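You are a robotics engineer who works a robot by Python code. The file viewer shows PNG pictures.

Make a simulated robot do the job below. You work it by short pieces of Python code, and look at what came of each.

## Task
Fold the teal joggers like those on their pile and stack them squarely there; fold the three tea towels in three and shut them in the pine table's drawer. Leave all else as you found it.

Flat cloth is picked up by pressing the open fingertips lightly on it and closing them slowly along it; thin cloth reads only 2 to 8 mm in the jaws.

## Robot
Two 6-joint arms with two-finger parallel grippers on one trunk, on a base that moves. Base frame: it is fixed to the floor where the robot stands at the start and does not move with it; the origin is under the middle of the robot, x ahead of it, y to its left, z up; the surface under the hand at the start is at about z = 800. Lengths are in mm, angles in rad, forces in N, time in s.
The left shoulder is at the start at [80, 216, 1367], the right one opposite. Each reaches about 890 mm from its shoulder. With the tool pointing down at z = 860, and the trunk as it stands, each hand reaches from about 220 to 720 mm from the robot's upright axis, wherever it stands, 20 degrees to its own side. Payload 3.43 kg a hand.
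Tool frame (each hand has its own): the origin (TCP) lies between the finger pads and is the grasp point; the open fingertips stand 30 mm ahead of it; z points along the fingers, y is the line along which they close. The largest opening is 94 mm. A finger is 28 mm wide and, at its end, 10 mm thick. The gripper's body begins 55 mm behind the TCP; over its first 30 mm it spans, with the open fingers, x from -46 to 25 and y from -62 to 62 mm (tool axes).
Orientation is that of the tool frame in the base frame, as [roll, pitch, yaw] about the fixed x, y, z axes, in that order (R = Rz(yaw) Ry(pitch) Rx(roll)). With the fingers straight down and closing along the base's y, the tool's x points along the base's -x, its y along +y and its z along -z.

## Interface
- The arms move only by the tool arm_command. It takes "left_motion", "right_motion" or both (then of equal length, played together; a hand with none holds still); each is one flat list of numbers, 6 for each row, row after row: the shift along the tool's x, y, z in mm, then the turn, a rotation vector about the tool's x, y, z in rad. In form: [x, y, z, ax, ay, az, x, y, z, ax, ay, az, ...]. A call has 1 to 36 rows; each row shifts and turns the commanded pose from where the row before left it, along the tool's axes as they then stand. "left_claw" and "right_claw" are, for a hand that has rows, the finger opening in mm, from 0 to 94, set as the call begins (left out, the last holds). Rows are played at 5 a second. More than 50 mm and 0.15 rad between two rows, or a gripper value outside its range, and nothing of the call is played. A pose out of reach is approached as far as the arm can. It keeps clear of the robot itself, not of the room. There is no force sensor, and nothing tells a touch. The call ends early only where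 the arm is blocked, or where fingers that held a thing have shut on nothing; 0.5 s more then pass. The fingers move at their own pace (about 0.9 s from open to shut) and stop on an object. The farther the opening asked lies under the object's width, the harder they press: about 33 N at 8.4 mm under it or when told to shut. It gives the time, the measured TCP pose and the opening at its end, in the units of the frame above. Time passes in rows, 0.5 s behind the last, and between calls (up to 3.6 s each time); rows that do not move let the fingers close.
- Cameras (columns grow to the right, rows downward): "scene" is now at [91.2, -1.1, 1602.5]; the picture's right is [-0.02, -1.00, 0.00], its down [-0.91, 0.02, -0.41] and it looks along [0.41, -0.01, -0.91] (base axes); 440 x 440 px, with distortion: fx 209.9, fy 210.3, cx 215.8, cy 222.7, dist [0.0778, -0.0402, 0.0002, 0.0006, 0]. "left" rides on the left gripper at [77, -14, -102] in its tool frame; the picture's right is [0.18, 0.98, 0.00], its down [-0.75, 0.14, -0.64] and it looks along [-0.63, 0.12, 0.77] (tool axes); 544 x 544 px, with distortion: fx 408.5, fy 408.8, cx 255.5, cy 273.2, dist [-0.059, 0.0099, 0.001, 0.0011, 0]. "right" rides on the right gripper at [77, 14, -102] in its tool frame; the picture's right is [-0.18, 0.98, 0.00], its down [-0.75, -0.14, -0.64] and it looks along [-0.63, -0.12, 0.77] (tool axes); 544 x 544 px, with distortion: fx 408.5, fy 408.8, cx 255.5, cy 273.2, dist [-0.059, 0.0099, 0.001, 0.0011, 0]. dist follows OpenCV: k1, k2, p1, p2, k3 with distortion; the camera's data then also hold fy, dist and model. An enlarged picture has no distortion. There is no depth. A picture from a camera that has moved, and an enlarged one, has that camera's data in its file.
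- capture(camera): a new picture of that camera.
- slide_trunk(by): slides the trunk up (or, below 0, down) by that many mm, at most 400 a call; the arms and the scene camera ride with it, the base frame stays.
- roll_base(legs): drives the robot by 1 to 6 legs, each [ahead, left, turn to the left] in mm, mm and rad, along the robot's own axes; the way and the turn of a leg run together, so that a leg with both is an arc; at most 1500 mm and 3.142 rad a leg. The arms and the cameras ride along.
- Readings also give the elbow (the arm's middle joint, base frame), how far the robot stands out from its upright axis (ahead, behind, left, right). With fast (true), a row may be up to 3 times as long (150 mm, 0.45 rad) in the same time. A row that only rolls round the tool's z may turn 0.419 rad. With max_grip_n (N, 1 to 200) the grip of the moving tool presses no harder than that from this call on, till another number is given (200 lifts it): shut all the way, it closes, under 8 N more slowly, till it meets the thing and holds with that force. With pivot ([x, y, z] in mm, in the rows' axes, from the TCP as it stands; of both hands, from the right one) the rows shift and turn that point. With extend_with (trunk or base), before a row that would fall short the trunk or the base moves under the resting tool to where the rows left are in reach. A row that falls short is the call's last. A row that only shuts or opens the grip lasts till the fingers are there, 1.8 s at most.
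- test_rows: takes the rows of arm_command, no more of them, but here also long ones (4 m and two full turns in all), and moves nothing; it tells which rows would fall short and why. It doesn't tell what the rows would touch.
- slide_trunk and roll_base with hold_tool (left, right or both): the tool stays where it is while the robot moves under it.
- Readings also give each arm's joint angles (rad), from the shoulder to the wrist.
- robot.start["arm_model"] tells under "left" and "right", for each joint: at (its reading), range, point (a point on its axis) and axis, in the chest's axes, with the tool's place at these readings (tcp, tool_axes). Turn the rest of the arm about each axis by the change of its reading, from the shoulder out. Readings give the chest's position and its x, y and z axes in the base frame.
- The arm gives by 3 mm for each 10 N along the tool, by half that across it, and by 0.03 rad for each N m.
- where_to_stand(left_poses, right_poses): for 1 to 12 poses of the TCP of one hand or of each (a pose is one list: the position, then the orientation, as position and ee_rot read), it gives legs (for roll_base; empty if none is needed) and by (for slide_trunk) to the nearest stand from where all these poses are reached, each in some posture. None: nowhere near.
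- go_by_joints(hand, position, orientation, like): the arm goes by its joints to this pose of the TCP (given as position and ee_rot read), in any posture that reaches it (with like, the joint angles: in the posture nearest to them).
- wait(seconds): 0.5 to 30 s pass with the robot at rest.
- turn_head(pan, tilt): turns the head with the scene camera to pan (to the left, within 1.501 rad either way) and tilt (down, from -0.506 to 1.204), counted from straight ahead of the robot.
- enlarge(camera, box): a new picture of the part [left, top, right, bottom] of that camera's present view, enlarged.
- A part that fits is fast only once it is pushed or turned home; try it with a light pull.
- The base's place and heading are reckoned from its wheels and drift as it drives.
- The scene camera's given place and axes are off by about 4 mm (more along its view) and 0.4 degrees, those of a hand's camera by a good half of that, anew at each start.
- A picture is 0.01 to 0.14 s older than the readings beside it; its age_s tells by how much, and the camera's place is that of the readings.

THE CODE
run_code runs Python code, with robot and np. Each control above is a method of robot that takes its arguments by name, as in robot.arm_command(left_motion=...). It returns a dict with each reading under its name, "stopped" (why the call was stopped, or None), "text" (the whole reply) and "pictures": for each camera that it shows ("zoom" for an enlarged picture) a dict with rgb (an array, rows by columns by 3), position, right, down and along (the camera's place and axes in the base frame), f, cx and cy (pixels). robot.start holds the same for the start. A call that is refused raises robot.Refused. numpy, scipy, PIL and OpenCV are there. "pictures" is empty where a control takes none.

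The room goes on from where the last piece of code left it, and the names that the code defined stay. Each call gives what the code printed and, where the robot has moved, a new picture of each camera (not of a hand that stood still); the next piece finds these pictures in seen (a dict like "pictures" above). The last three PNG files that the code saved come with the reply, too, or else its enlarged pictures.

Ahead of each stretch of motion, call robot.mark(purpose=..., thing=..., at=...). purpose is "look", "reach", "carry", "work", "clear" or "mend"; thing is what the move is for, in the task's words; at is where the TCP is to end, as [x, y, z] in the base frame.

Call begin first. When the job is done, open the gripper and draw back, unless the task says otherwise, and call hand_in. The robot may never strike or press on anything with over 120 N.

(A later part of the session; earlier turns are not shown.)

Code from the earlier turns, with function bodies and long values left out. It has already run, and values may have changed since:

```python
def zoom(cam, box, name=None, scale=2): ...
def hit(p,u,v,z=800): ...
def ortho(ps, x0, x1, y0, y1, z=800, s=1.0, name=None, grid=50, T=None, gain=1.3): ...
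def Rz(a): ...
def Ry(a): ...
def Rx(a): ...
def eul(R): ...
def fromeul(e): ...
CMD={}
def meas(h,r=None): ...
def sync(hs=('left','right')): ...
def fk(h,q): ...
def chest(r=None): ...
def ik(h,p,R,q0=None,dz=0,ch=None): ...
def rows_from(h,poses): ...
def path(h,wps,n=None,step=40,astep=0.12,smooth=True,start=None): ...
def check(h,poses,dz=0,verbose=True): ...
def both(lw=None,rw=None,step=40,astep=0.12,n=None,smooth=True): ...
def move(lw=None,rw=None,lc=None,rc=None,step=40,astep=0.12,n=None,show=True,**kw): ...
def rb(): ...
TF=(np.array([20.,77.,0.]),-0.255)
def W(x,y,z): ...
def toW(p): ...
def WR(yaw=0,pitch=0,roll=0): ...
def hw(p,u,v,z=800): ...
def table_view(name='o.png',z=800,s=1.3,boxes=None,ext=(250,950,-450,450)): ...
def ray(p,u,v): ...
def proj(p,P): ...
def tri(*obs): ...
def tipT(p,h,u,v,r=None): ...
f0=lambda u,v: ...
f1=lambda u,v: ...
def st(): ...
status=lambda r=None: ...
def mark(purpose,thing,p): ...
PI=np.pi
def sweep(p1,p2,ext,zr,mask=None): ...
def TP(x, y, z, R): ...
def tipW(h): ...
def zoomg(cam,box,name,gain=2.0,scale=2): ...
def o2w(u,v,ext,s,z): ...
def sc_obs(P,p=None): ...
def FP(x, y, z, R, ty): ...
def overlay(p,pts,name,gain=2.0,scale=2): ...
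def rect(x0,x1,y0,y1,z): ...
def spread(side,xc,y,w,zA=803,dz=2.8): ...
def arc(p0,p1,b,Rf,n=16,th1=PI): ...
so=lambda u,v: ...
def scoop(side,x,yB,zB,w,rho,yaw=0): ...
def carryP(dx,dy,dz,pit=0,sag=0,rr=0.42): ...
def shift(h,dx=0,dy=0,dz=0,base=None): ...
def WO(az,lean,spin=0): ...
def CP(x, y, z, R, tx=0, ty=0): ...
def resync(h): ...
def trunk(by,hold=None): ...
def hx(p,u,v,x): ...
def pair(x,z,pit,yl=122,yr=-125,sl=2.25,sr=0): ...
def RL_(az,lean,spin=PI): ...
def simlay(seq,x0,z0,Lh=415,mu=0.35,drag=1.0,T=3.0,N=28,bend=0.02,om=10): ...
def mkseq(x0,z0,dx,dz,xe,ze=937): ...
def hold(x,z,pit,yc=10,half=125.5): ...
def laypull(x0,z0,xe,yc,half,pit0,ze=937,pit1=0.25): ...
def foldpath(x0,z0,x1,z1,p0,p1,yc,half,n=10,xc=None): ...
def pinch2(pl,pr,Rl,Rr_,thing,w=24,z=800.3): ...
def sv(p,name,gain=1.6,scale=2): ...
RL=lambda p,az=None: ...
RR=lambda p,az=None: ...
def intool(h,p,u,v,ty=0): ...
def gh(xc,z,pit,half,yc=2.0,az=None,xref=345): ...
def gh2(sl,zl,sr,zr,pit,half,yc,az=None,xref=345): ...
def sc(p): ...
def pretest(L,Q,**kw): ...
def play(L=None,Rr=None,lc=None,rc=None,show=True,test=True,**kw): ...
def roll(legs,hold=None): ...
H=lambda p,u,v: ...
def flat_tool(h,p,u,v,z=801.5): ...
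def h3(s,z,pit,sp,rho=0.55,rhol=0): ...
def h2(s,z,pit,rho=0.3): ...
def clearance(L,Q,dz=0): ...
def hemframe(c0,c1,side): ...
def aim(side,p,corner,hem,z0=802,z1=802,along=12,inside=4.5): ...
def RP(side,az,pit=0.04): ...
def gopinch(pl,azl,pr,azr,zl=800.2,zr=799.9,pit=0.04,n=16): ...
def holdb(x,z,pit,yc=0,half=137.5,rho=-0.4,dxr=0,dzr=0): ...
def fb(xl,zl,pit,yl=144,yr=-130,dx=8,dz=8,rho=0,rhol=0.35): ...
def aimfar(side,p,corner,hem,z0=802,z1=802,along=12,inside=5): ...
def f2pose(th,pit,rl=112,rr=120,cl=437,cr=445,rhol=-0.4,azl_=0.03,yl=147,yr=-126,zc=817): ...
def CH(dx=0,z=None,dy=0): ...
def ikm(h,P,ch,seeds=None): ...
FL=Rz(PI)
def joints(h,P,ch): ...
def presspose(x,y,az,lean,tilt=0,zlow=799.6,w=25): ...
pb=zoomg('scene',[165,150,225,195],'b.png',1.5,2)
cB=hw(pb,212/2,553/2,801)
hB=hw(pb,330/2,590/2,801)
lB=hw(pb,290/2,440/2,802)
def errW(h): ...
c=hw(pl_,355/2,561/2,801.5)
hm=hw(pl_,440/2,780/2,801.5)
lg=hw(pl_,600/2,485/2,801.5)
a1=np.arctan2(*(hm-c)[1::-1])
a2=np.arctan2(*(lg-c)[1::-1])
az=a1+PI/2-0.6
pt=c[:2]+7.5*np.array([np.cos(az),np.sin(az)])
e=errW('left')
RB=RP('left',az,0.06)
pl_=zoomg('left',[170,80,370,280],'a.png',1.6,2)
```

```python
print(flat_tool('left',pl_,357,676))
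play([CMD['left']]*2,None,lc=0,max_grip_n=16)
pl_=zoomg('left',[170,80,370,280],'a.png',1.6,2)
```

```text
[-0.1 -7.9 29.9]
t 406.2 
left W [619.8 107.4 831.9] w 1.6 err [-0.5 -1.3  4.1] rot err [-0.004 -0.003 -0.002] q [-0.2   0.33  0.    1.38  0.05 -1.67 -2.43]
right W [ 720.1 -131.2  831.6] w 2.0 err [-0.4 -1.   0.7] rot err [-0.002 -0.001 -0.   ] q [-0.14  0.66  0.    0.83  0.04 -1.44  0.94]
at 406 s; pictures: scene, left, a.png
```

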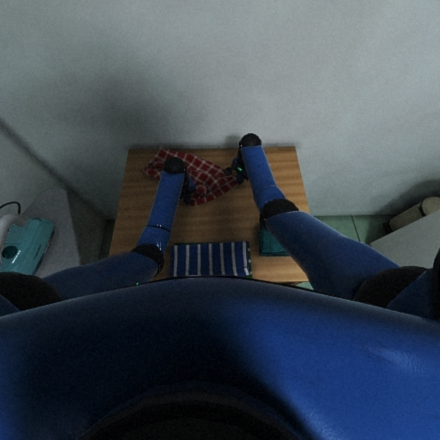

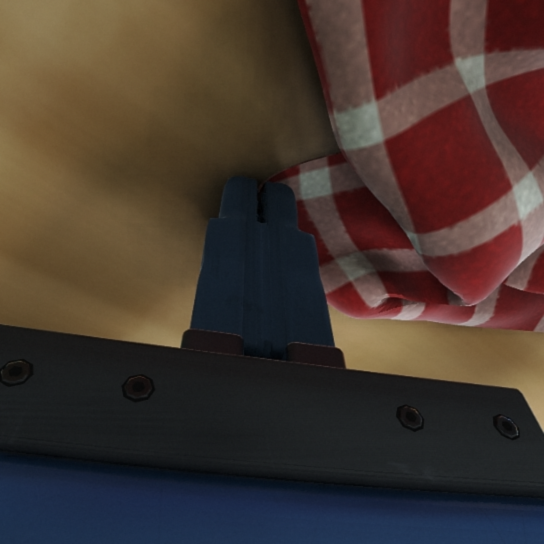

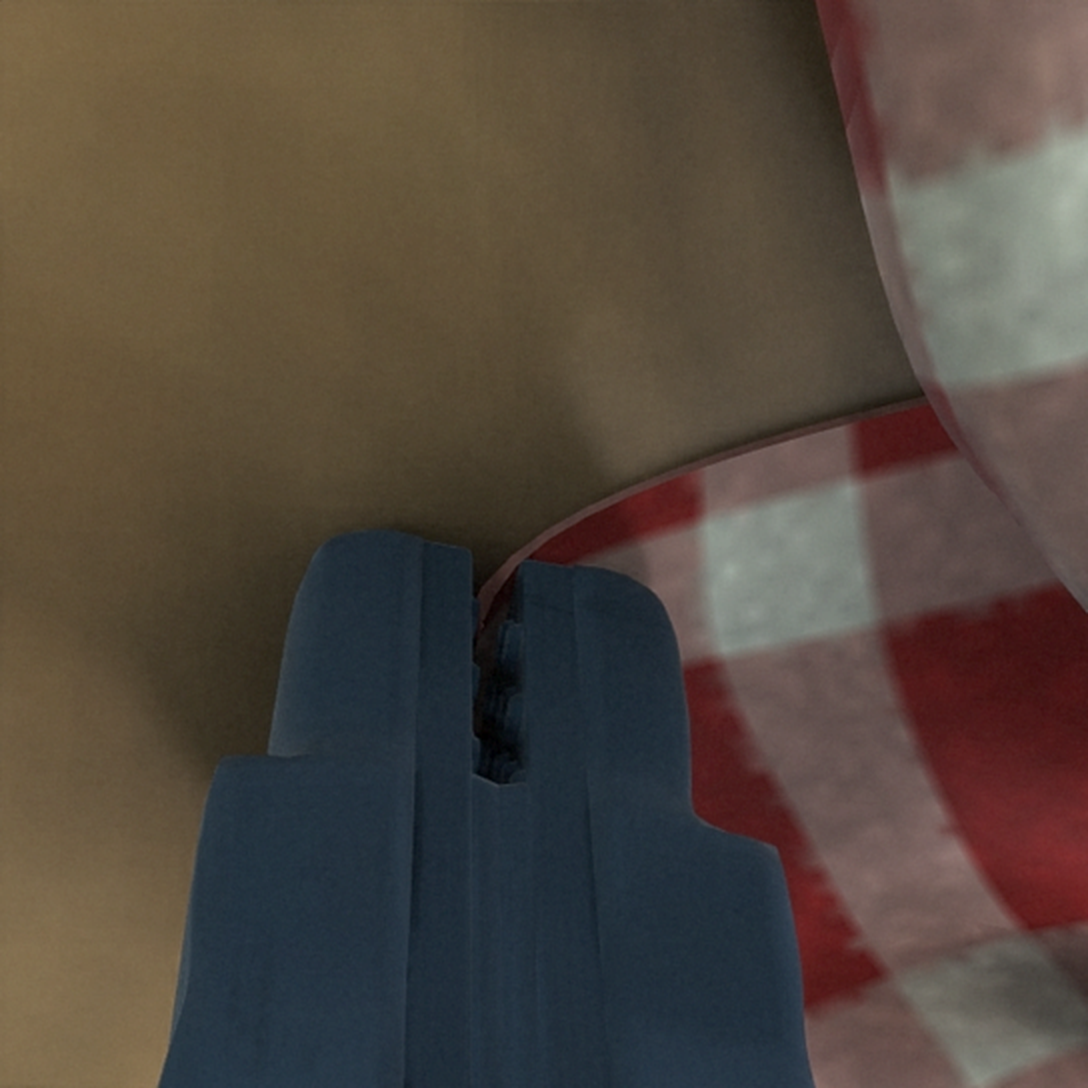

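```python
def holdr(x,z,pit,yc=60,half=135,rho=-0.35,az=0.0):
    f=np.array([np.cos(az),np.sin(az)]); l=np.array([-np.sin(az),np.cos(az)]); c=np.array([x,yc])
    return TP(*(c+l*half),z,WO(az,pit,-PI/2)@Ry(rho)),TP(*(c-l*half),z,WO(az,pit,PI/2)@Ry(rho)@FL)
w1=(TP(630,118,850,WO(-0.85,0.1,-PI/2)),TP(718,-125,850,WO(0.68,0.1,-PI/2)))
w2=holdr(700,1000,0.4,35,131,-0.25,0.1); w3=holdr(745,1160,0.72,55,134); w4=holdr(763,1275,0.88,60,135)
L,Q=both([w[0] for w in (w1,w2,w3,w4)],[w[1] for w in (w1,w2,w3,w4)],step=35,astep=0.11)
tips=lambda P: np.array([toW(p+30*R[:,2]) for p,R in P])
print(len(L),np.linalg.norm(tips(L)-tips(Q),axis=1).round())
print(check('left',L)[0],check('right',Q)[0],clearance(L,Q),pretest(L,Q))
```

```text
23 [257. 257. 257. 256. 255. 254. 254. 253. 253. 254. 255. 258. 263. 263.
 264. 264. 265. 267. 268. 269. 269. 269. 270.]
4.1835187573616995e-13 3.0837334279759117e-12 [260. 261. 261. 262. 262. 263. 263. 264. 266. 267. 269. 273. 277. 279.
 281. 283. 285. 288. 289. 289. 290. 290. 291.] every row is in reach
at 406 s; pictures: scene
```

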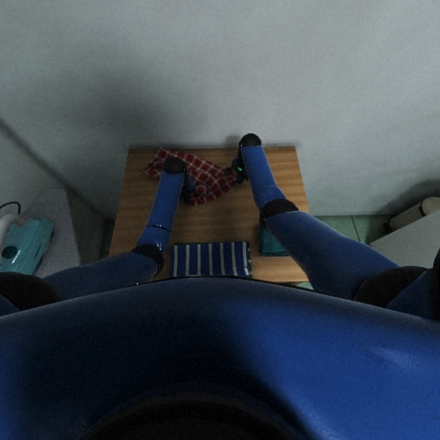

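```python
mark('work','red tea towel',L[-1][0])
play(L,Q,lc=0,rc=0,max_grip_n=31)
print(tipW('left'),tipW('right'))
ps=zoomg('scene',[130,40,290,240],'b.png',1.8,2)
```

```text
t 411.9 
left W [ 740.4  203.5 1294.2] w 1.6 err [-0.9 -1.7  1.2] rot err [-0.     0.003 -0.004] q [ 0.14  0.82  0.    1.93  0.48 -1.88 -1.52]
right W [ 743.5  -85.  1290.2] w 2.0 err [ 2.2  0.3 -2.8] rot err [-0.005  0.008 -0.   ] q [-0.15  0.82  0.    1.92  0.24 -1.82  1.72]
[ 762.   193.2 1276.2] [ 765.1  -74.9 1272. ]
at 413 s; pictures: scene, right, left, b.png
```

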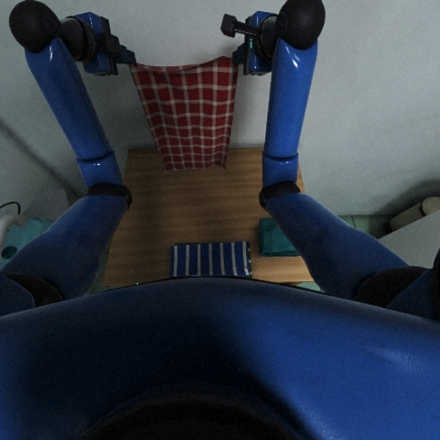

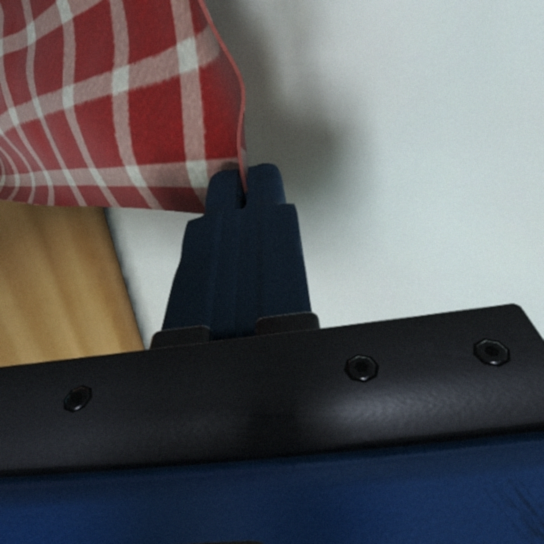

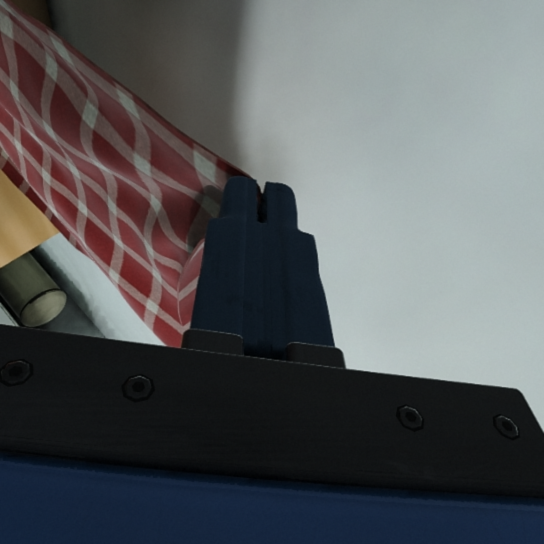

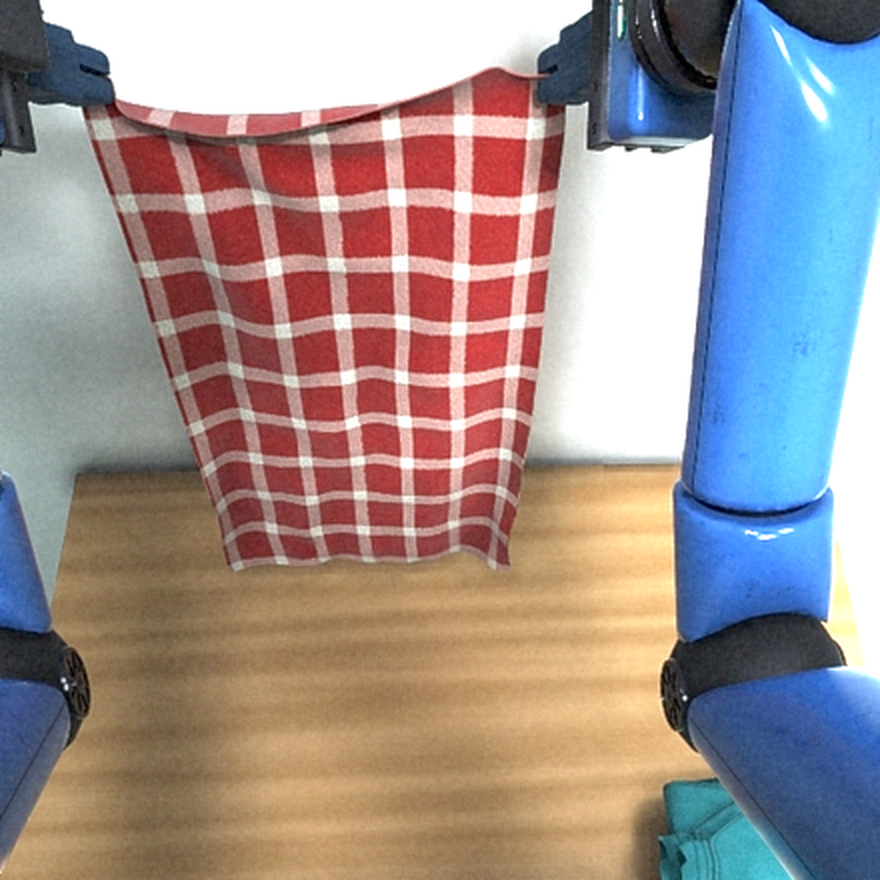

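```python
pb=zoomg('scene',[160,130,240,190],'a.png',1.8,2)
for nm,(u,v) in dict(bl=(232,571),bm=(370,561),br=(510,568),tl=(84,108),tr=(565,105),s1=(330,133),s2=(330,205),s3=(335,266),s4=(343,322),s9=(365,530)).items(): print(nm,hx(ps,u/2,v/2,763),hx(ps,u/2,v/2,770))
print(robot.capture(camera='right')['pictures']['right']['position'])
```

```text
bl [763.  216.5 822.1] [770.  219.1 813.1]
bm [763.   78.1 834. ] [770.   79.1 825.2]
br [763.  -60.5 819.3] [770.  -61.2 810.3]
tl [ 763.   206.7 1252.3] [ 770.   209.2 1248.3]
tr [ 763.   -74.5 1250.5] [ 770.   -75.3 1246.5]
s1 [ 763.    65.3 1236.6] [ 770.    66.1 1232.4]
s2 [ 763.    71.  1192.5] [ 770.    71.9 1187.8]
s3 [ 763.    73.2 1149.9] [ 770.    74.  1144.7]
s4 [ 763.    72.9 1105.8] [ 770.    73.8 1100.1]
s9 [763.   78.7 879.8] [770.   79.6 871.5]
[ 645.3 -135.2 1379.4]
at 414 s; pictures: a.png
```

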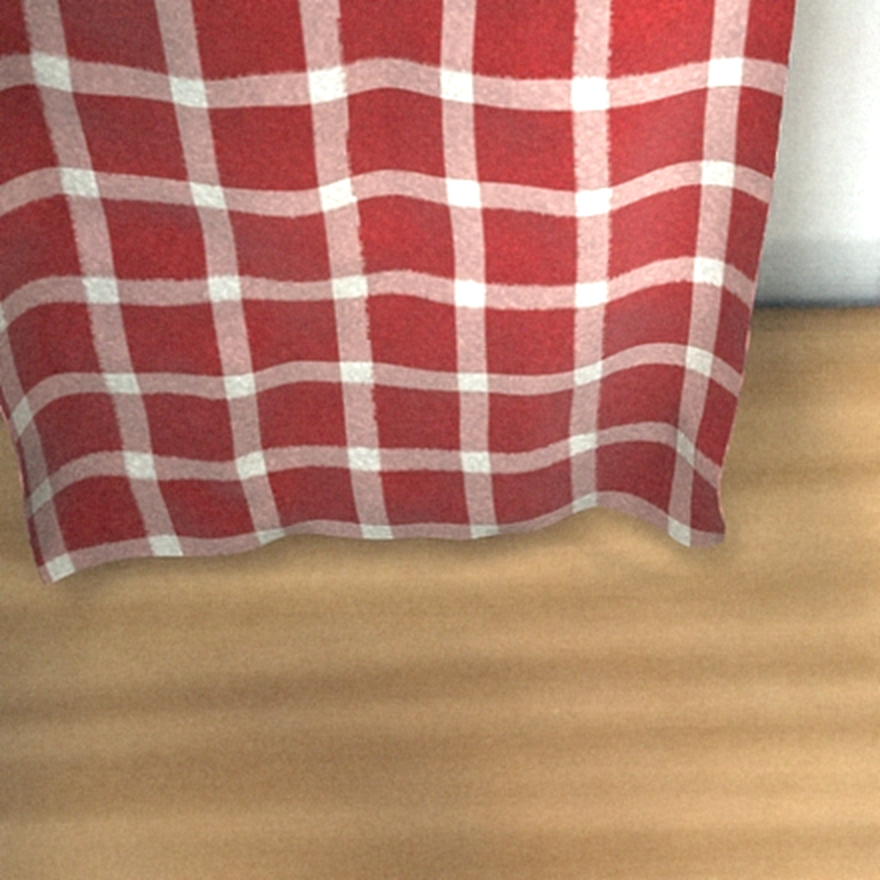

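```python
for h in ('left','right'):
    print(h,errW(h).round(1))
eL,eR=errW('left'),errW('right')
def corr(w): return (shift('left',*(-eL),w[0]),shift('right',*(-eR),w[1]))
seq=mkseq(763,1275,(65,52,35),(16,55,58),435,926)
wp=[corr(holdr(x,z,np.interp(z,[926,1146,1259],[0.4,0.82,0.9]),60,137.5)) for x,z in seq]
L=[w[0] for w in wp]; Q=[w[1] for w in wp]
print(np.round(seq)); print(check('left',L),check('right',Q),clearance(L,Q)); print(pretest(L,Q))
for P in (L[2],L[4],L[-1]): print(joints('left',P,chest())[0].round(2))
```

```text
left [-0.9 -1.7  1.2]
right [ 2.2  0.3 -2.8]
[[ 698. 1259.]
 [ 646. 1204.]
 [ 611. 1146.]
 [ 567. 1091.]
 [ 527. 1040.]
 [ 491.  996.]
 [ 463.  961.]
 [ 444.  937.]
 [ 435.  926.]]
(np.float64(3.802236634565828e-12), array([ 0.32769835, -0.34141672,  0.        ,  2.42048058,  0.46866178,
       -1.7855972 , -1.79552705])) (np.float64(9.84396836240537e-12), array([-0.29720642, -0.34649275,  0.        ,  2.43751922,  0.22473223,
       -1.61115958,  1.85619493])) [298. 298. 298. 298. 298. 298. 298. 298. 298.]
every row is in reach
[ 0.22  0.29  0.    2.42  0.54 -1.91 -1.55]
[ 0.27 -0.03  0.    2.48  0.52 -1.89 -1.63]
[ 0.33 -0.34  0.    2.42  0.47 -1.79 -1.8 ]
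at 414 s; pictures: scene
```

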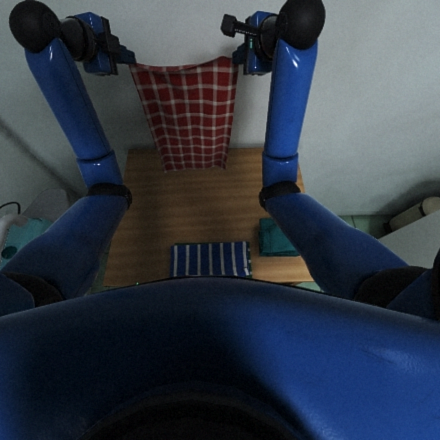

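```python
mark('work','red tea towel',L[-1][0])
play(L,Q,fast=True)
print(tipW('left'),tipW('right'))
ps=zoomg('scene',[135,140,285,290],'b.png',1.6,2)
raw=ortho([ps],380,850,-200,320,z=801,s=2,name='o.png',T=TF)
```

```text
t 416.3 
left W [423.7 208.2 952.6] w 1.6 err [-1.2 -1.3  1.9] rot err [ 0.006 -0.    -0.004] q [ 0.32 -0.34  0.    2.43  0.46 -1.79 -1.79]
right W [421.8 -87.5 954.4] w 2.0 err [-0.   0.5 -0.3] rot err [ 0.002  0.007 -0.006] q [-0.3  -0.34  0.    2.44  0.22 -1.62  1.87]
[434.6 198.  926.6] [432.7 -77.3 928.4]
at 417 s; pictures: scene, right, left, b.png, o.png
```

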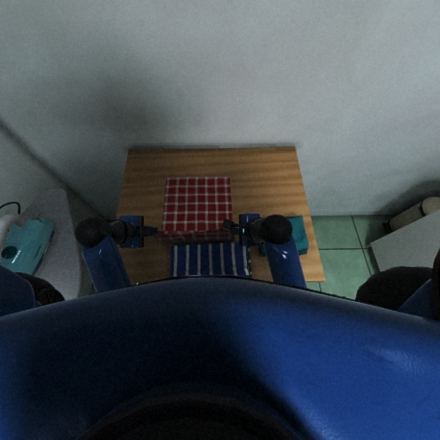

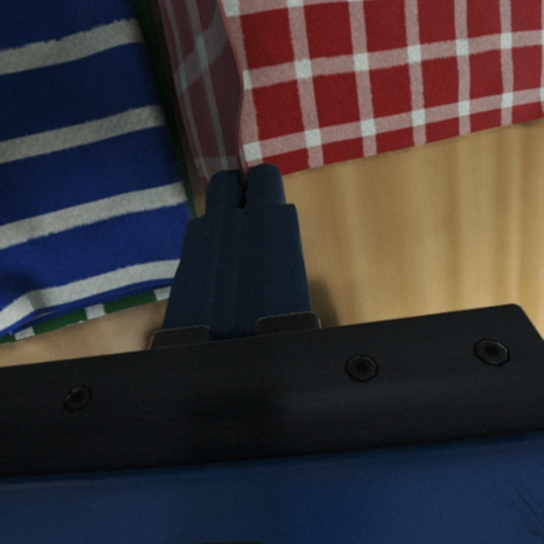

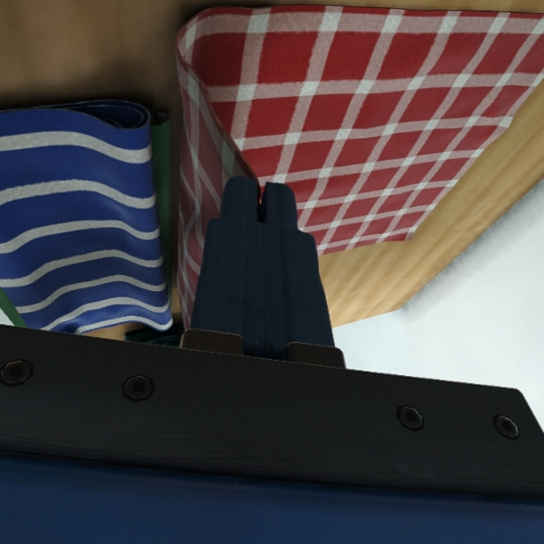

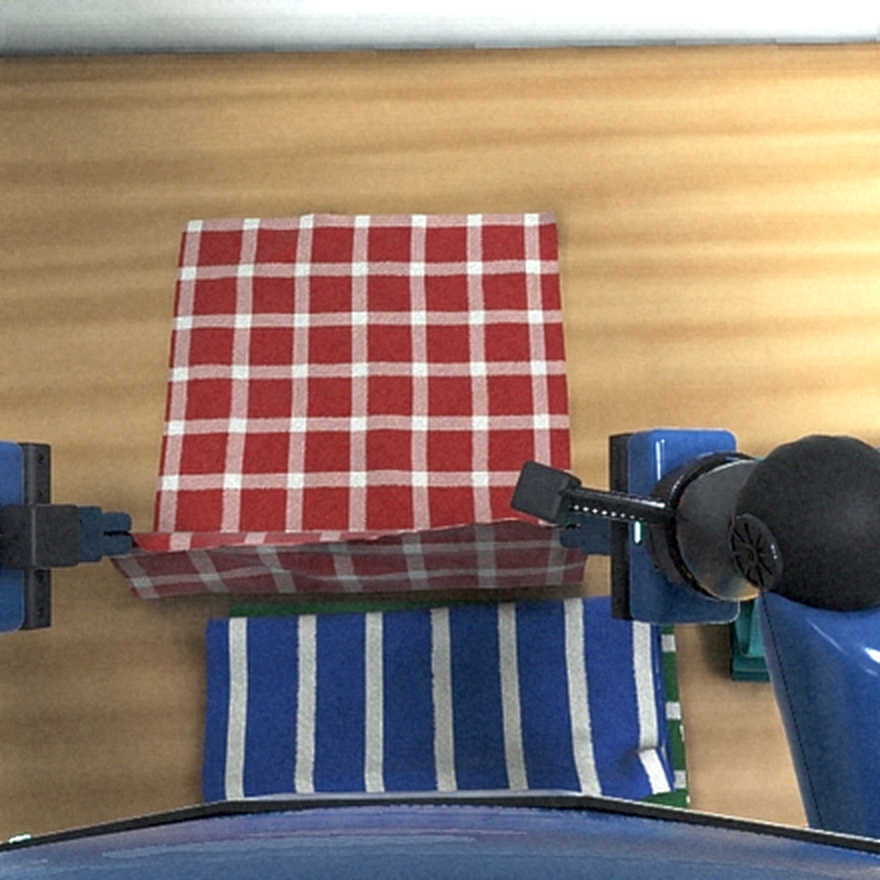

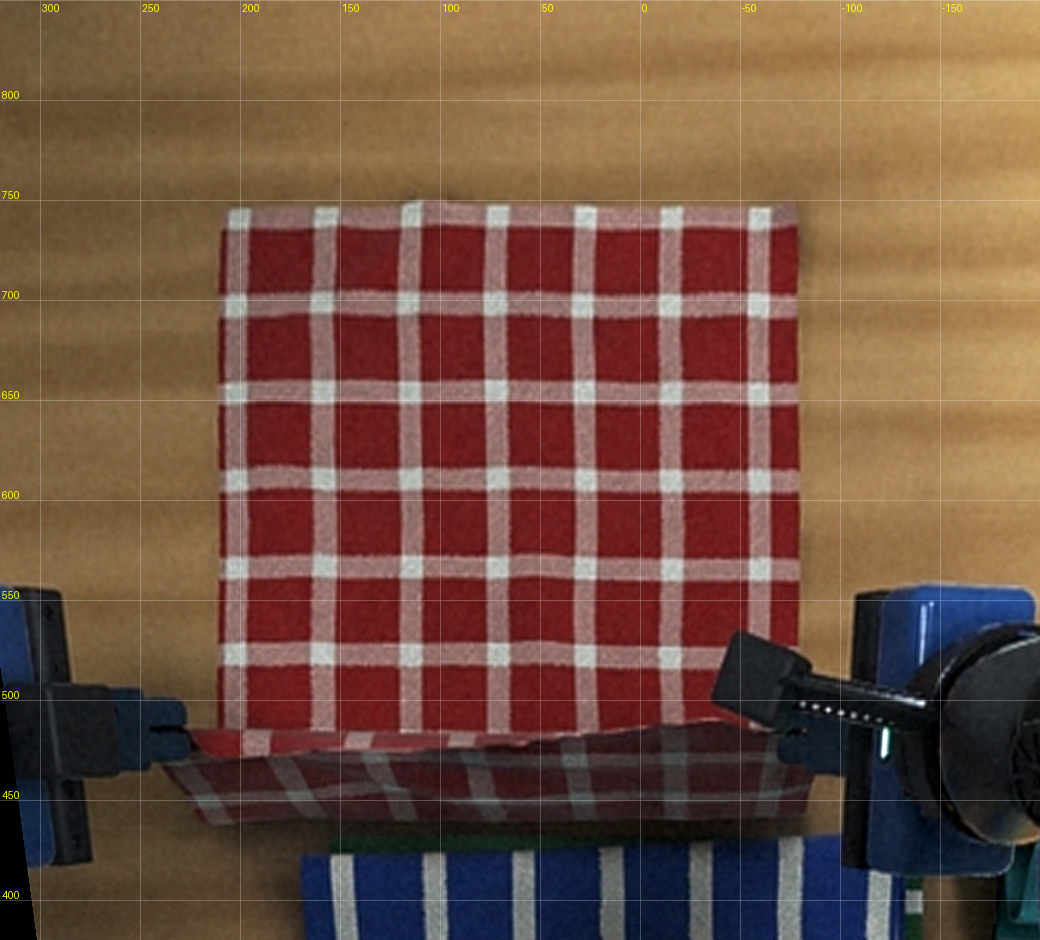

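```python
eL,eR=errW('left'),errW('right')
wp=[]
for th,r,pit in ((80,123,0.27),(65,121,0.1),(50,120,-0.08),(35,120,-0.27),(20,120,-0.45),(9,121,-0.55)):
    t=np.radians(th); wp.append(corr(holdr(444+r*np.cos(t),800+r*np.sin(t),pit,61,137.5,-0.3)))
L,Q=both([w[0] for w in wp],[w[1] for w in wp],step=30,astep=0.115)
print(len(L),check('left',L)[0],check('right',Q)[0],clearance(L,Q).min())
mark('work','red tea towel',L[-1][0])
play(L,Q); print(tipW('left'),tipW('right'))
ps=zoomg('scene',[135,140,285,290],'b.png',1.6,2)
raw=ortho([ps],380,850,-200,320,z=805,s=2,name='o.png',T=TF)
```

```text
unreachable left 3 [553. 154. 935.] 8.3 [ 0.17 -0.01  0.    2.11  0.35 -2.01 -1.58]
  unreachable left 4 [570. 149. 925.] 17.6 [ 0.16  0.05  0.    1.99  0.34 -2.01 -1.56]
  unreachable left 5 [586. 145. 913.] 25.5 [ 0.14  0.13  0.    1.84  0.33 -2.01 -1.54]
  unreachable left 6 [600. 142. 900.] 31.0 [ 0.13  0.2   0.    1.69  0.33 -2.01 -1.52]
  unreachable left 7 [611. 139. 887.] 33.2 [ 0.13  0.28  0.    1.51  0.32 -2.01 -1.52]
  unreachable left 8 [620. 136. 873.] 31.6 [ 0.12  0.38  0.    1.31  0.31 -2.01 -1.52]
  unreachable left 9 [627. 134. 858.] 24.4 [ 0.11  0.49  0.    1.07  0.29 -2.01 -1.53]
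  unreachable left 10 [634. 133. 841.] 10.2 [ 0.11  0.58  0.    0.87  0.28 -2.01 -1.54]
  unreachable right 5 [ 511. -140.  915.] 6.7 [-0.18  0.18  0.    1.82  0.36 -2.01  1.92]
  unreachable right 6 [ 524. -143.  903.] 11.2 [-0.17  0.25  0.    1.66  0.38 -2.01  1.92]
  unreachable right 7 [ 536. -146.  889.] 12.6 [-0.16  0.32  0.    1.49  0.4  -2.01  1.91]
  unreachable right 8 [ 544. -148.  875.] 10.8 [-0.15  0.4   0.    1.32  0.41 -2.01  1.9 ]
  unreachable right 9 [ 552. -150.  860.] 4.7 [-0.14  0.47  0.    1.14  0.41 -2.01  1.89]
11 33.17719959136309 12.605600217792398 295.0
left hand would fall short: row 4, 5, 6, 7, 8, 9, 10, 11 (row 4: joint 5 at its end (1 is at the shoulder); short by 13.0 mm and 0.07 rad; the last pose is in reach with the trunk moved by 50.0 mm; with extend_with the robot looks for a place from which the rows are in reach)
right hand would fall short: row 6, 7, 8, 9 (row 6: joint 5 at its end (1 is at the shoulder); short by 14.0 mm and 0.087 rad; another posture of the arm reaches the last pose; with extend_with the robot looks for a place from which the rows are in reach)
Traceback (most recent call last):
  File "code201", line 8, in <module>
    play(L,Q); print(tipW('left'),tipW('right'))
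    ~~~~^^^^^
  File "code112", line 13, in play
    if 'short by' in t: print(t); raise RuntimeError('pretest')
                                  ^^^^^^^^^^^^^^^^^^^^^^^^^^^^^
RuntimeError: pretest
at 417 s; pictures: scene
```

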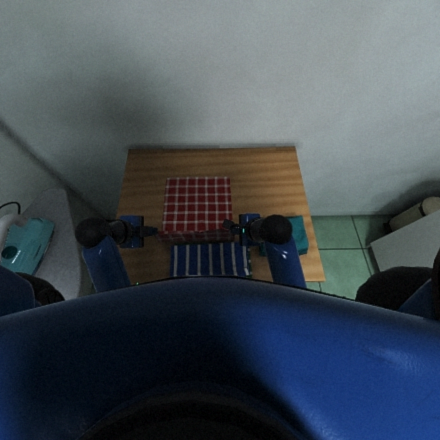

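```python
res=[]
for th,r in ((80,123),(65,121),(50,120),(35,120),(20,120),(9,121)):
    t=np.radians(th)
    for pit in np.arange(-0.6,0.5,0.02):
        w=holdr(444+r*np.cos(t),800+r*np.sin(t),pit,61,137.5,-0.3)
        q,e,_=ik('left',*w[0]); q2,e2,_=ik('right',*w[1])
        if e<0.1 and e2<0.1 and min(q[5],q2[5])>-1.97: res.append((th,r,round(pit,2))); break
print(res)
```

```text
[(80, 123, np.float64(0.24)), (65, 121, np.float64(0.2)), (50, 120, np.float64(0.12)), (35, 120, np.float64(0.04)), (20, 120, np.float64(-0.1)), (9, 121, np.float64(-0.22))]
at 417 s; pictures: none, as the robot has not moved
```

```python
wp=[]
for th,r,pit in res:
    t=np.radians(th); wp.append(corr(holdr(444+r*np.cos(t),800+r*np.sin(t)-(3 if th==9 else 0),pit+0.01,61,137.5,-0.3)))
L,Q=both([w[0] for w in wp],[w[1] for w in wp],step=28,astep=0.115)
print(len(L),check('left',L)[0],check('right',Q)[0],clearance(L,Q).min())
mark('work','red tea towel',L[-1][0])
play(L,Q); print(tipW('left'),tipW('right'))
ps=zoomg('scene',[135,140,285,290],'b.png',1.6,2)
raw=ortho([ps],380,850,-200,320,z=805,s=2,name='o.png',T=TF)
```

```text
9 4.2707579568478916e-13 1.3198458733415088e-12 295.0
t 418.8 
left W [569.2 207.2 843.5] w 1.6 err [-1.5 -1.5  1.4] rot err [-0.001  0.002 -0.002] q [ 0.12  0.3   0.    1.42  0.3  -1.95 -1.58]
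right W [568.9 -86.3 842.8] w 2.0 err [-0.6 -0.4 -1.5] rot err [ 0.002  0.006 -0.006] q [-0.16  0.31  0.    1.4   0.35 -1.86  1.84]
[563.2 198.3 815.5] [562.8 -77.4 814.8]
at 419 s; pictures: scene, right, left, b.png, o.png
```

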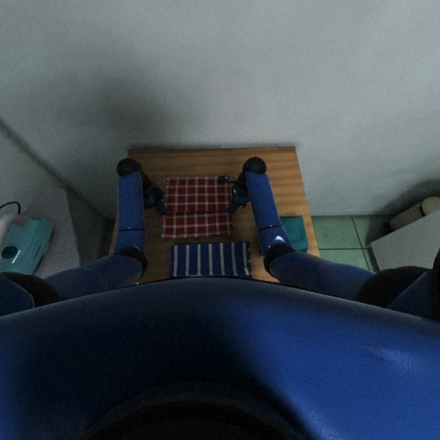

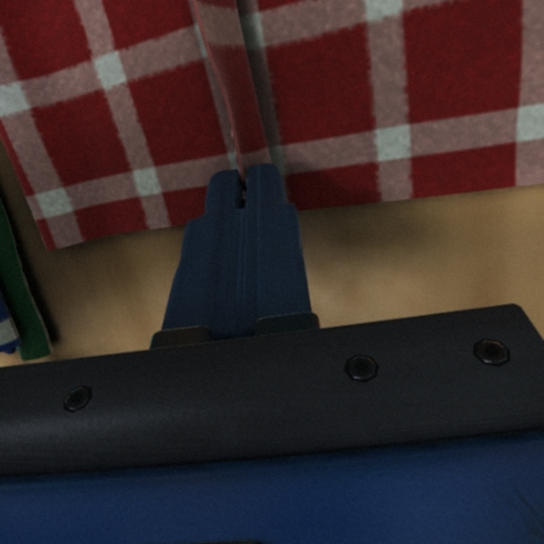

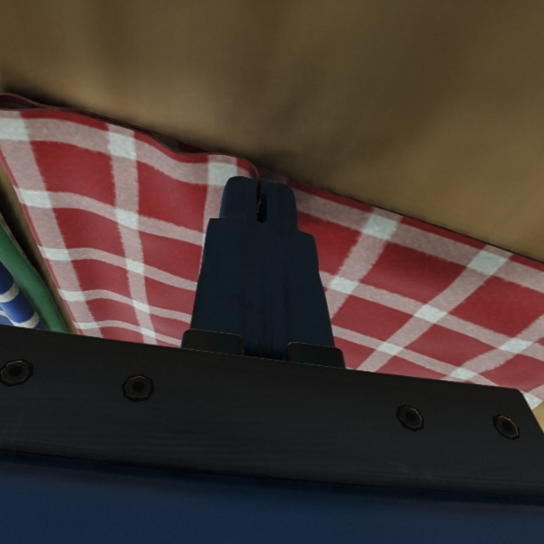

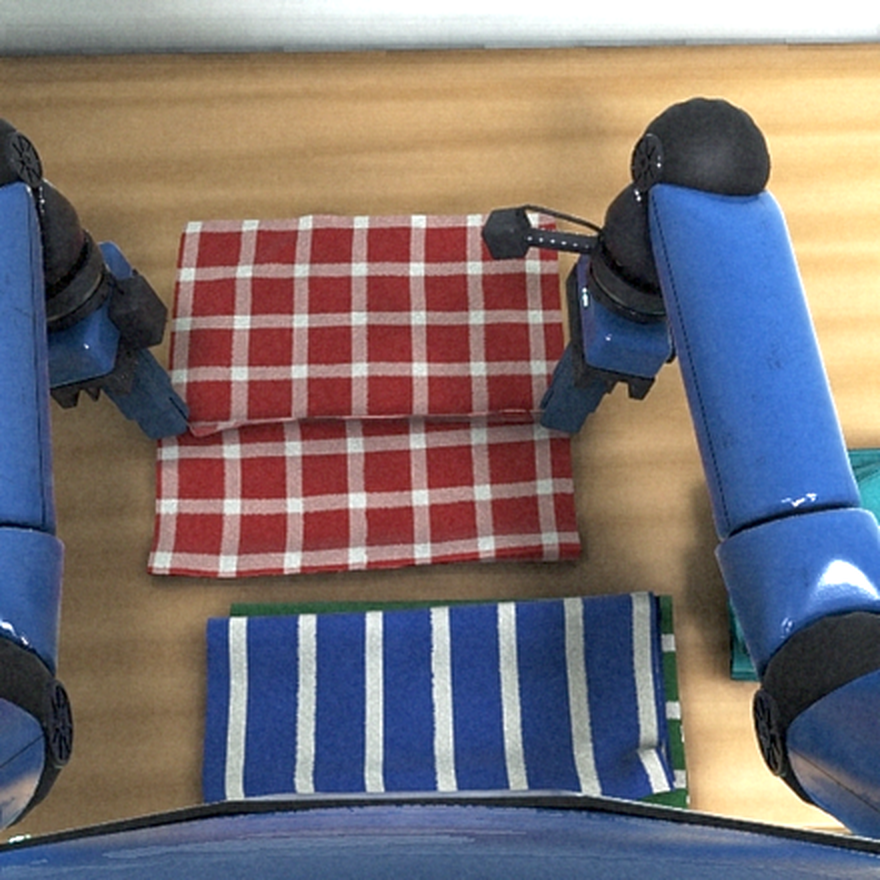

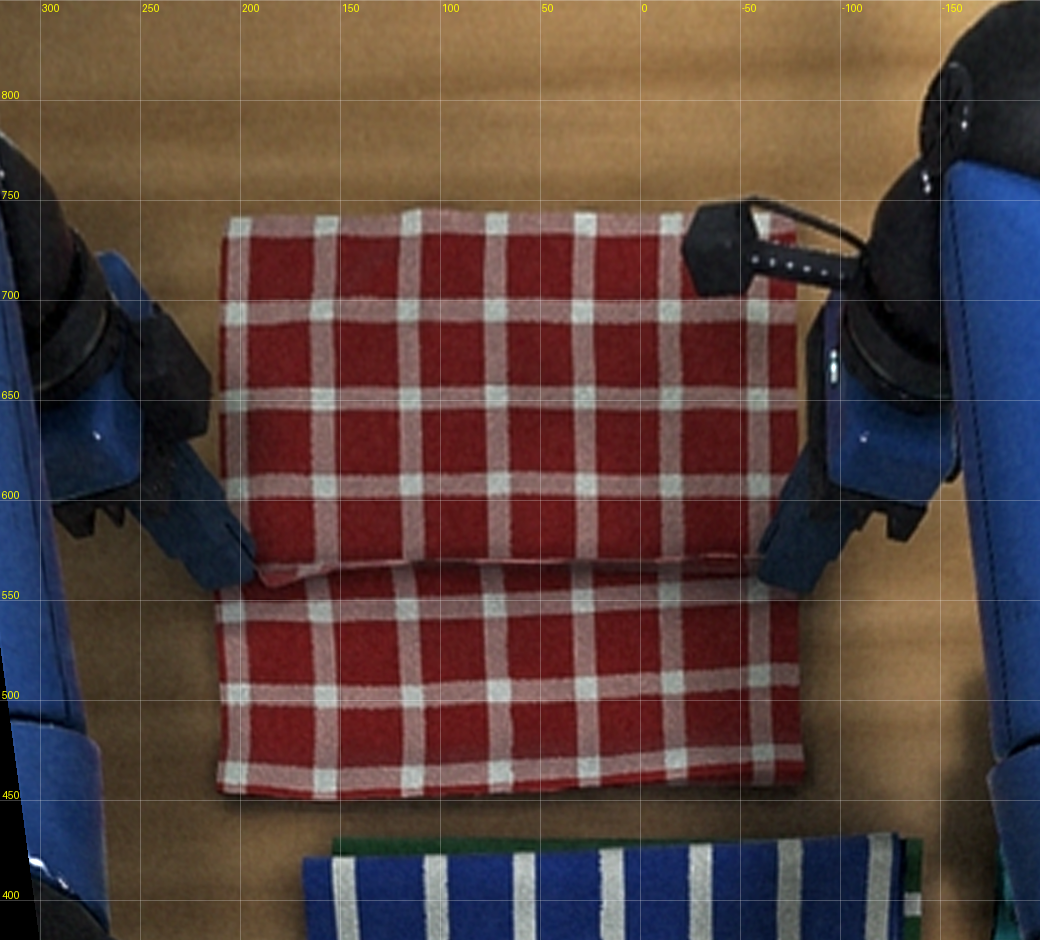

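```python
RFL=WO(0.58,-0.06,-PI/2); RFR=WO(-0.58,-0.06,PI/2)@FL
for dz in (0,-20,-40,-60):
    a=ik('left',*TP(742,199,799,RFL),None,dz); b=ik('right',*TP(743,-79,799,RFR),None,dz)
    print(dz,a[0].round(2),round(a[1],1),b[0].round(2),round(b[1],1))
```

```text
0 [-0.01  0.97  0.    0.22  0.04 -1.24 -0.99] 0.1 [-0.22  0.98  0.    0.22  0.04 -1.2   2.35] 11.1
-20 [-0.01  0.85  0.    0.55  0.03 -1.44 -0.98] 0.0 [-0.22  1.01  0.    0.22  0.04 -1.25  2.35] 4.4
-40 [-0.01  0.81  0.    0.68  0.03 -1.54 -0.98] 0.0 [-0.22  0.95  0.    0.39  0.04 -1.39  2.36] 0.0
-60 [-0.01  0.79  0.    0.78  0.03 -1.62 -0.98] 0.0 [-0.22  0.9   0.    0.57  0.04 -1.51  2.36] 0.0
at 419 s; pictures: none, as the robot has not moved
```

```python
mark('clear','red tea towel',shift('left',30,0,8)[0])
play([CMD['left']],[CMD['right']],lc=22,rc=22,max_grip_n=200,show=False)
a=corr(holdr(592,820,-0.2,61,139,-0.25)); b=corr((TP(660,200,865,WO(0.25,-0.05,-PI/2)),TP(660,-80,865,WO(-0.25,-0.05,PI/2)@FL)))
c=corr((TP(740,198,883,RFL),TP(741,-78,883,RFR)))
L,Q=both([a[0],b[0],c[0]],[a[1],b[1],c[1]],step=35,astep=0.115)
mark('reach','red tea towel',shift('left',0,0,-55,c[0])[0])
play(L,Q,lc=25,rc=25,show=False)
trunk(-55); st()
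pl_=zoomg('left',[150,60,390,300],'a.png',1.5,2); pr_=zoomg('right',[130,60,370,300],'b.png',1.5,2)
ps=zoom('scene',[135,130,295,290]); raw=ortho([ps],380,850,-200,320,z=804,s=2,name='o.png',T=TF)
```

```text
chest z 1304.6
t 423.4 
left W [741.6 198.7 858.1] w 24.7 err [-0.3 -1.   0.7] rot err [0. 0. 0.] q [-0.01  0.78  0.    0.87  0.03 -1.71 -0.97]
right W [741.8 -80.6 856.5] w 24.8 err [-0.3 -1.   0.7] rot err [0. 0. 0.] q [-0.22  0.86  0.    0.71  0.04 -1.62  2.37]
at 423 s; pictures: scene, right, left, a.png, b.png, o.png
```

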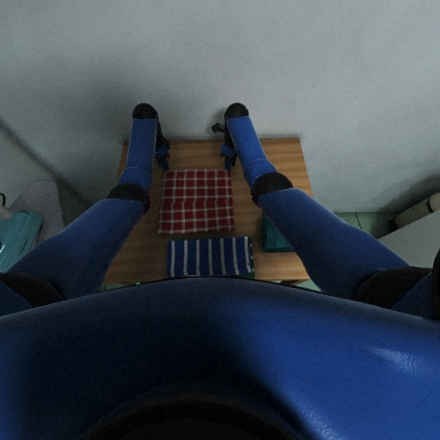

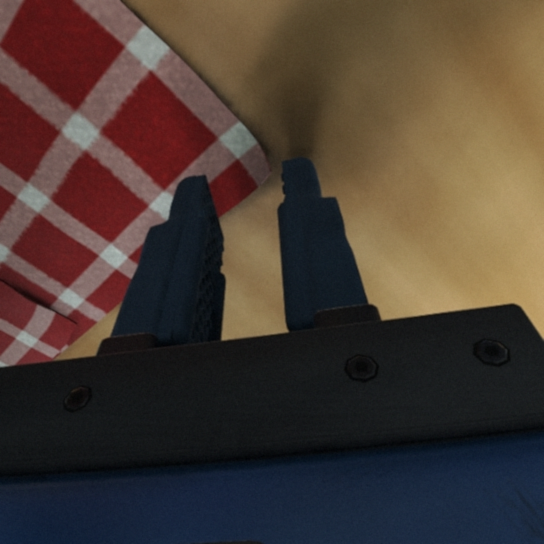

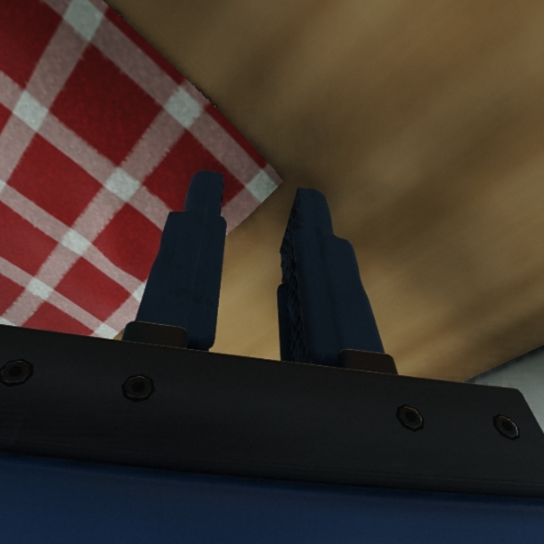

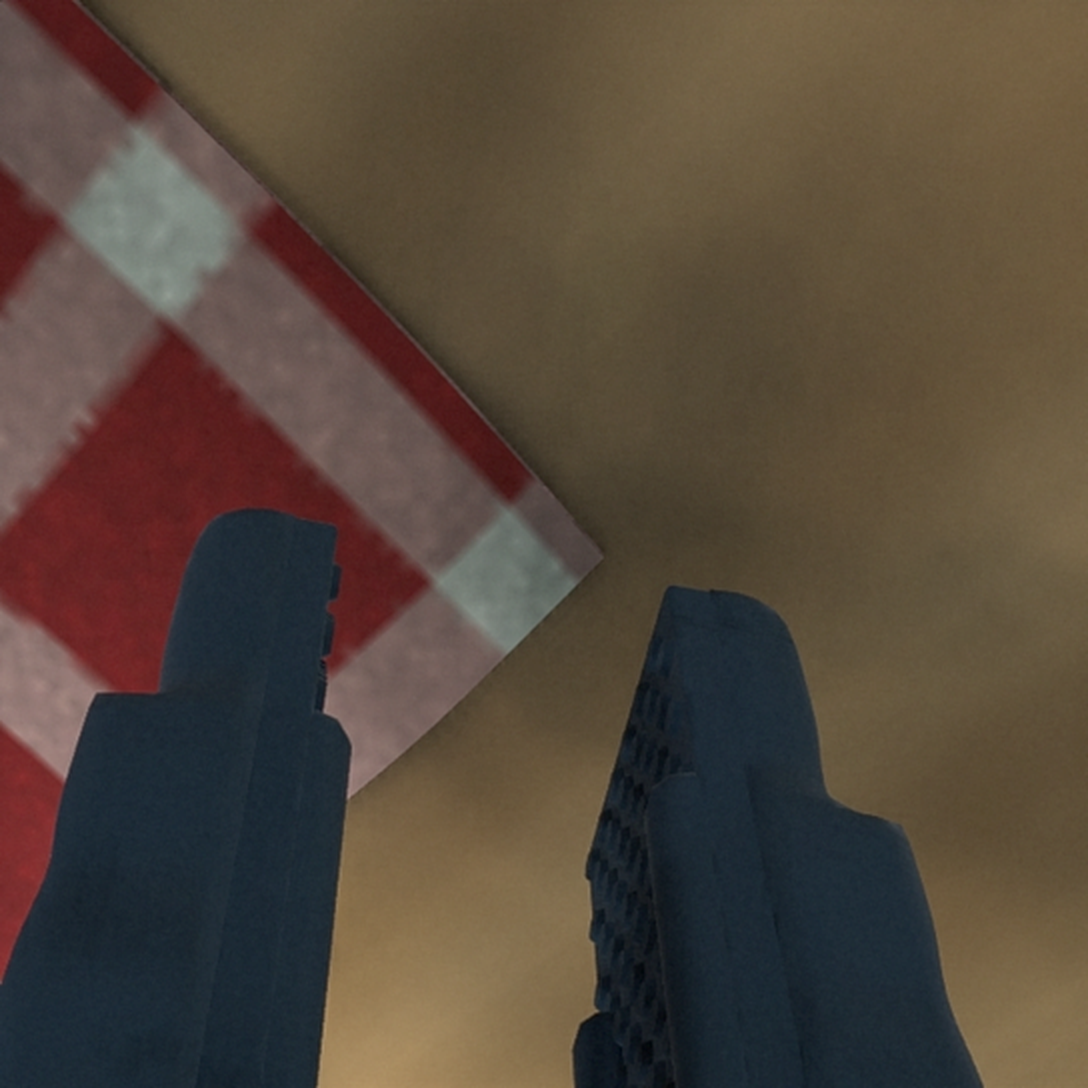

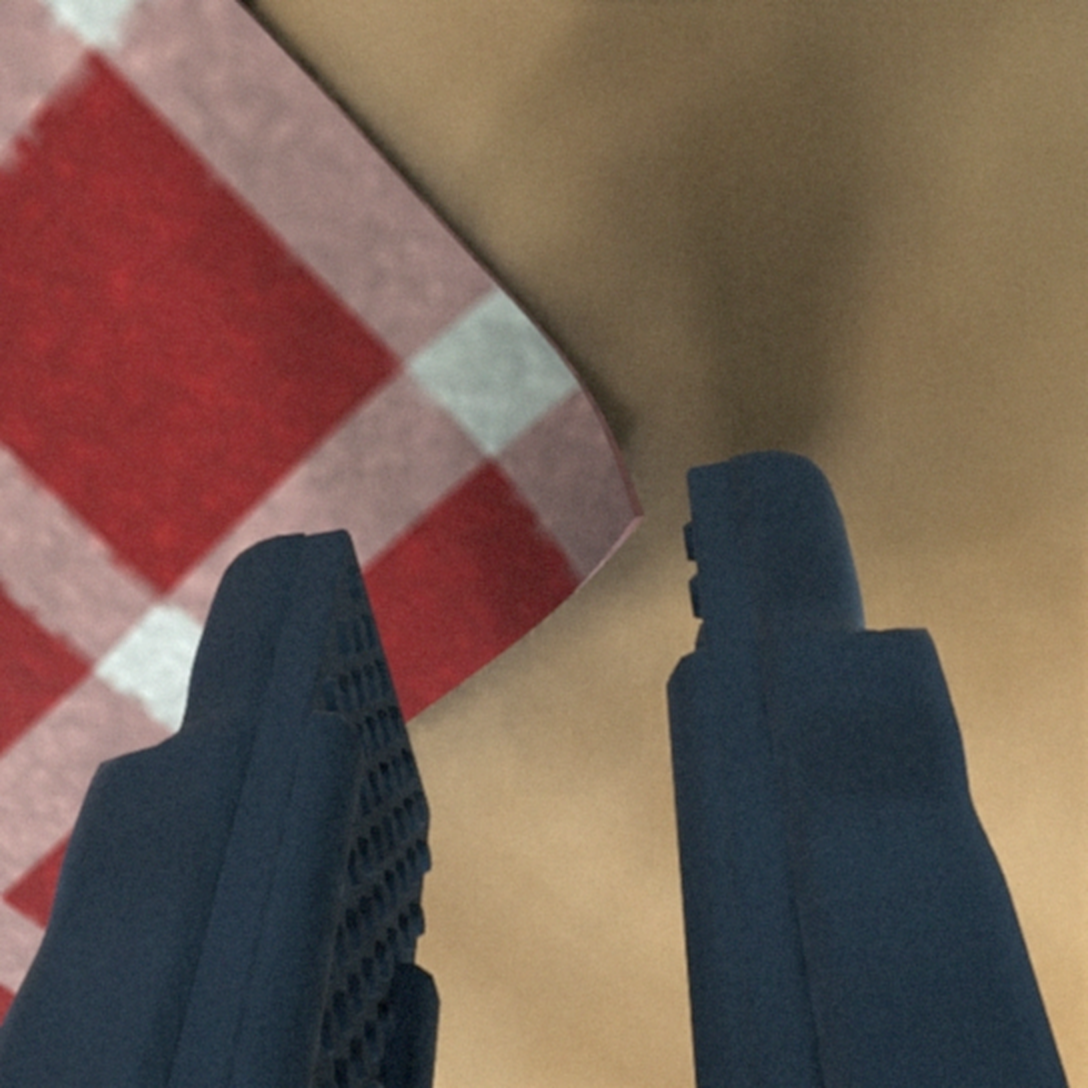

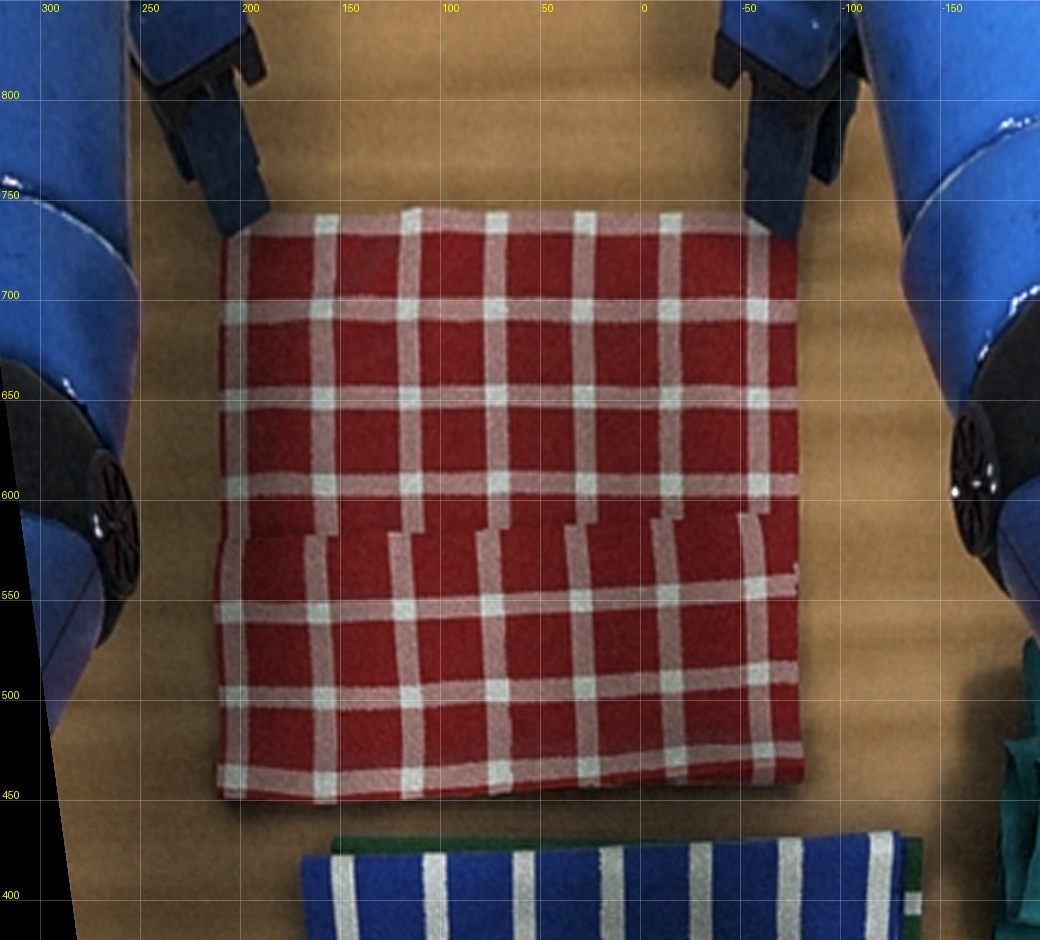

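```python
cl=hw(pl_,603/2,557/2,801.5); print('L',cl,hw(pl_,350/2,798/2,801.5),hw(pl_,80/2,0,801.5))
for z in (802,806,810,814): print('R',z,hw(pr_,642/2,517/2,z))
print('R hem',hw(pr_,235/2,0,802),hw(pr_,500/2,290/2,802),'side',hw(pr_,405/2,725/2,802),hw(pr_,540/2,620/2,802))
```

```text
L [748.3 203.5 801.5] [749.7 165.5 801.5] [684.3 207.  801.5]
R 802 [744.7 -82.7 802. ]
R 806 [746.1 -81.3 806. ]
R 810 [747.6 -79.9 810. ]
R 814 [749.  -78.4 814. ]
R hem [750.7 -28.7 802. ] [749.9 -58.8 802. ] side [711.1 -83.5 802. ] [729.9 -84.1 802. ]
at 423 s; pictures: none, as the robot has not moved
```

```python
eL,eR=np.array([-0.6,-1.1,0.7]),np.array([-0.6,-1.1,0.7])
a=corr((TP(742.0,199.4,807,RFL),TP(741.8,-79.0,807,RFR))); b=corr((TP(742.0,199.4,799.8,RFL),TP(741.8,-79.0,799.8,RFR)))
move([a[0],b[0]],[a[1],b[1]],step=10); print(tipW('left'),tipW('right'))
pl_=zoomg('left',[170,80,370,280],'a.png',1.5,2); pr_=zoomg('right',[150,80,350,280],'b.png',1.5,2)
```

```text
t 424.7 
left W [743.3 200.4 831.7] w 24.7 err [-0.8 -1.1  2.7] rot err [-0.004 -0.004 -0.001] q [-0.    0.8   0.    0.76  0.04 -1.6  -0.98]
right W [743.5 -79.7 831.6] w 24.7 err [-0.4 -0.9  2.6] rot err [-0.001  0.002 -0.003] q [-0.22  0.91  0.    0.53  0.04 -1.49  2.36]
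[741.9 199.3 801.8] [741.9 -78.8 801.7]
at 425 s; pictures: scene, right, left, a.png, b.png
```

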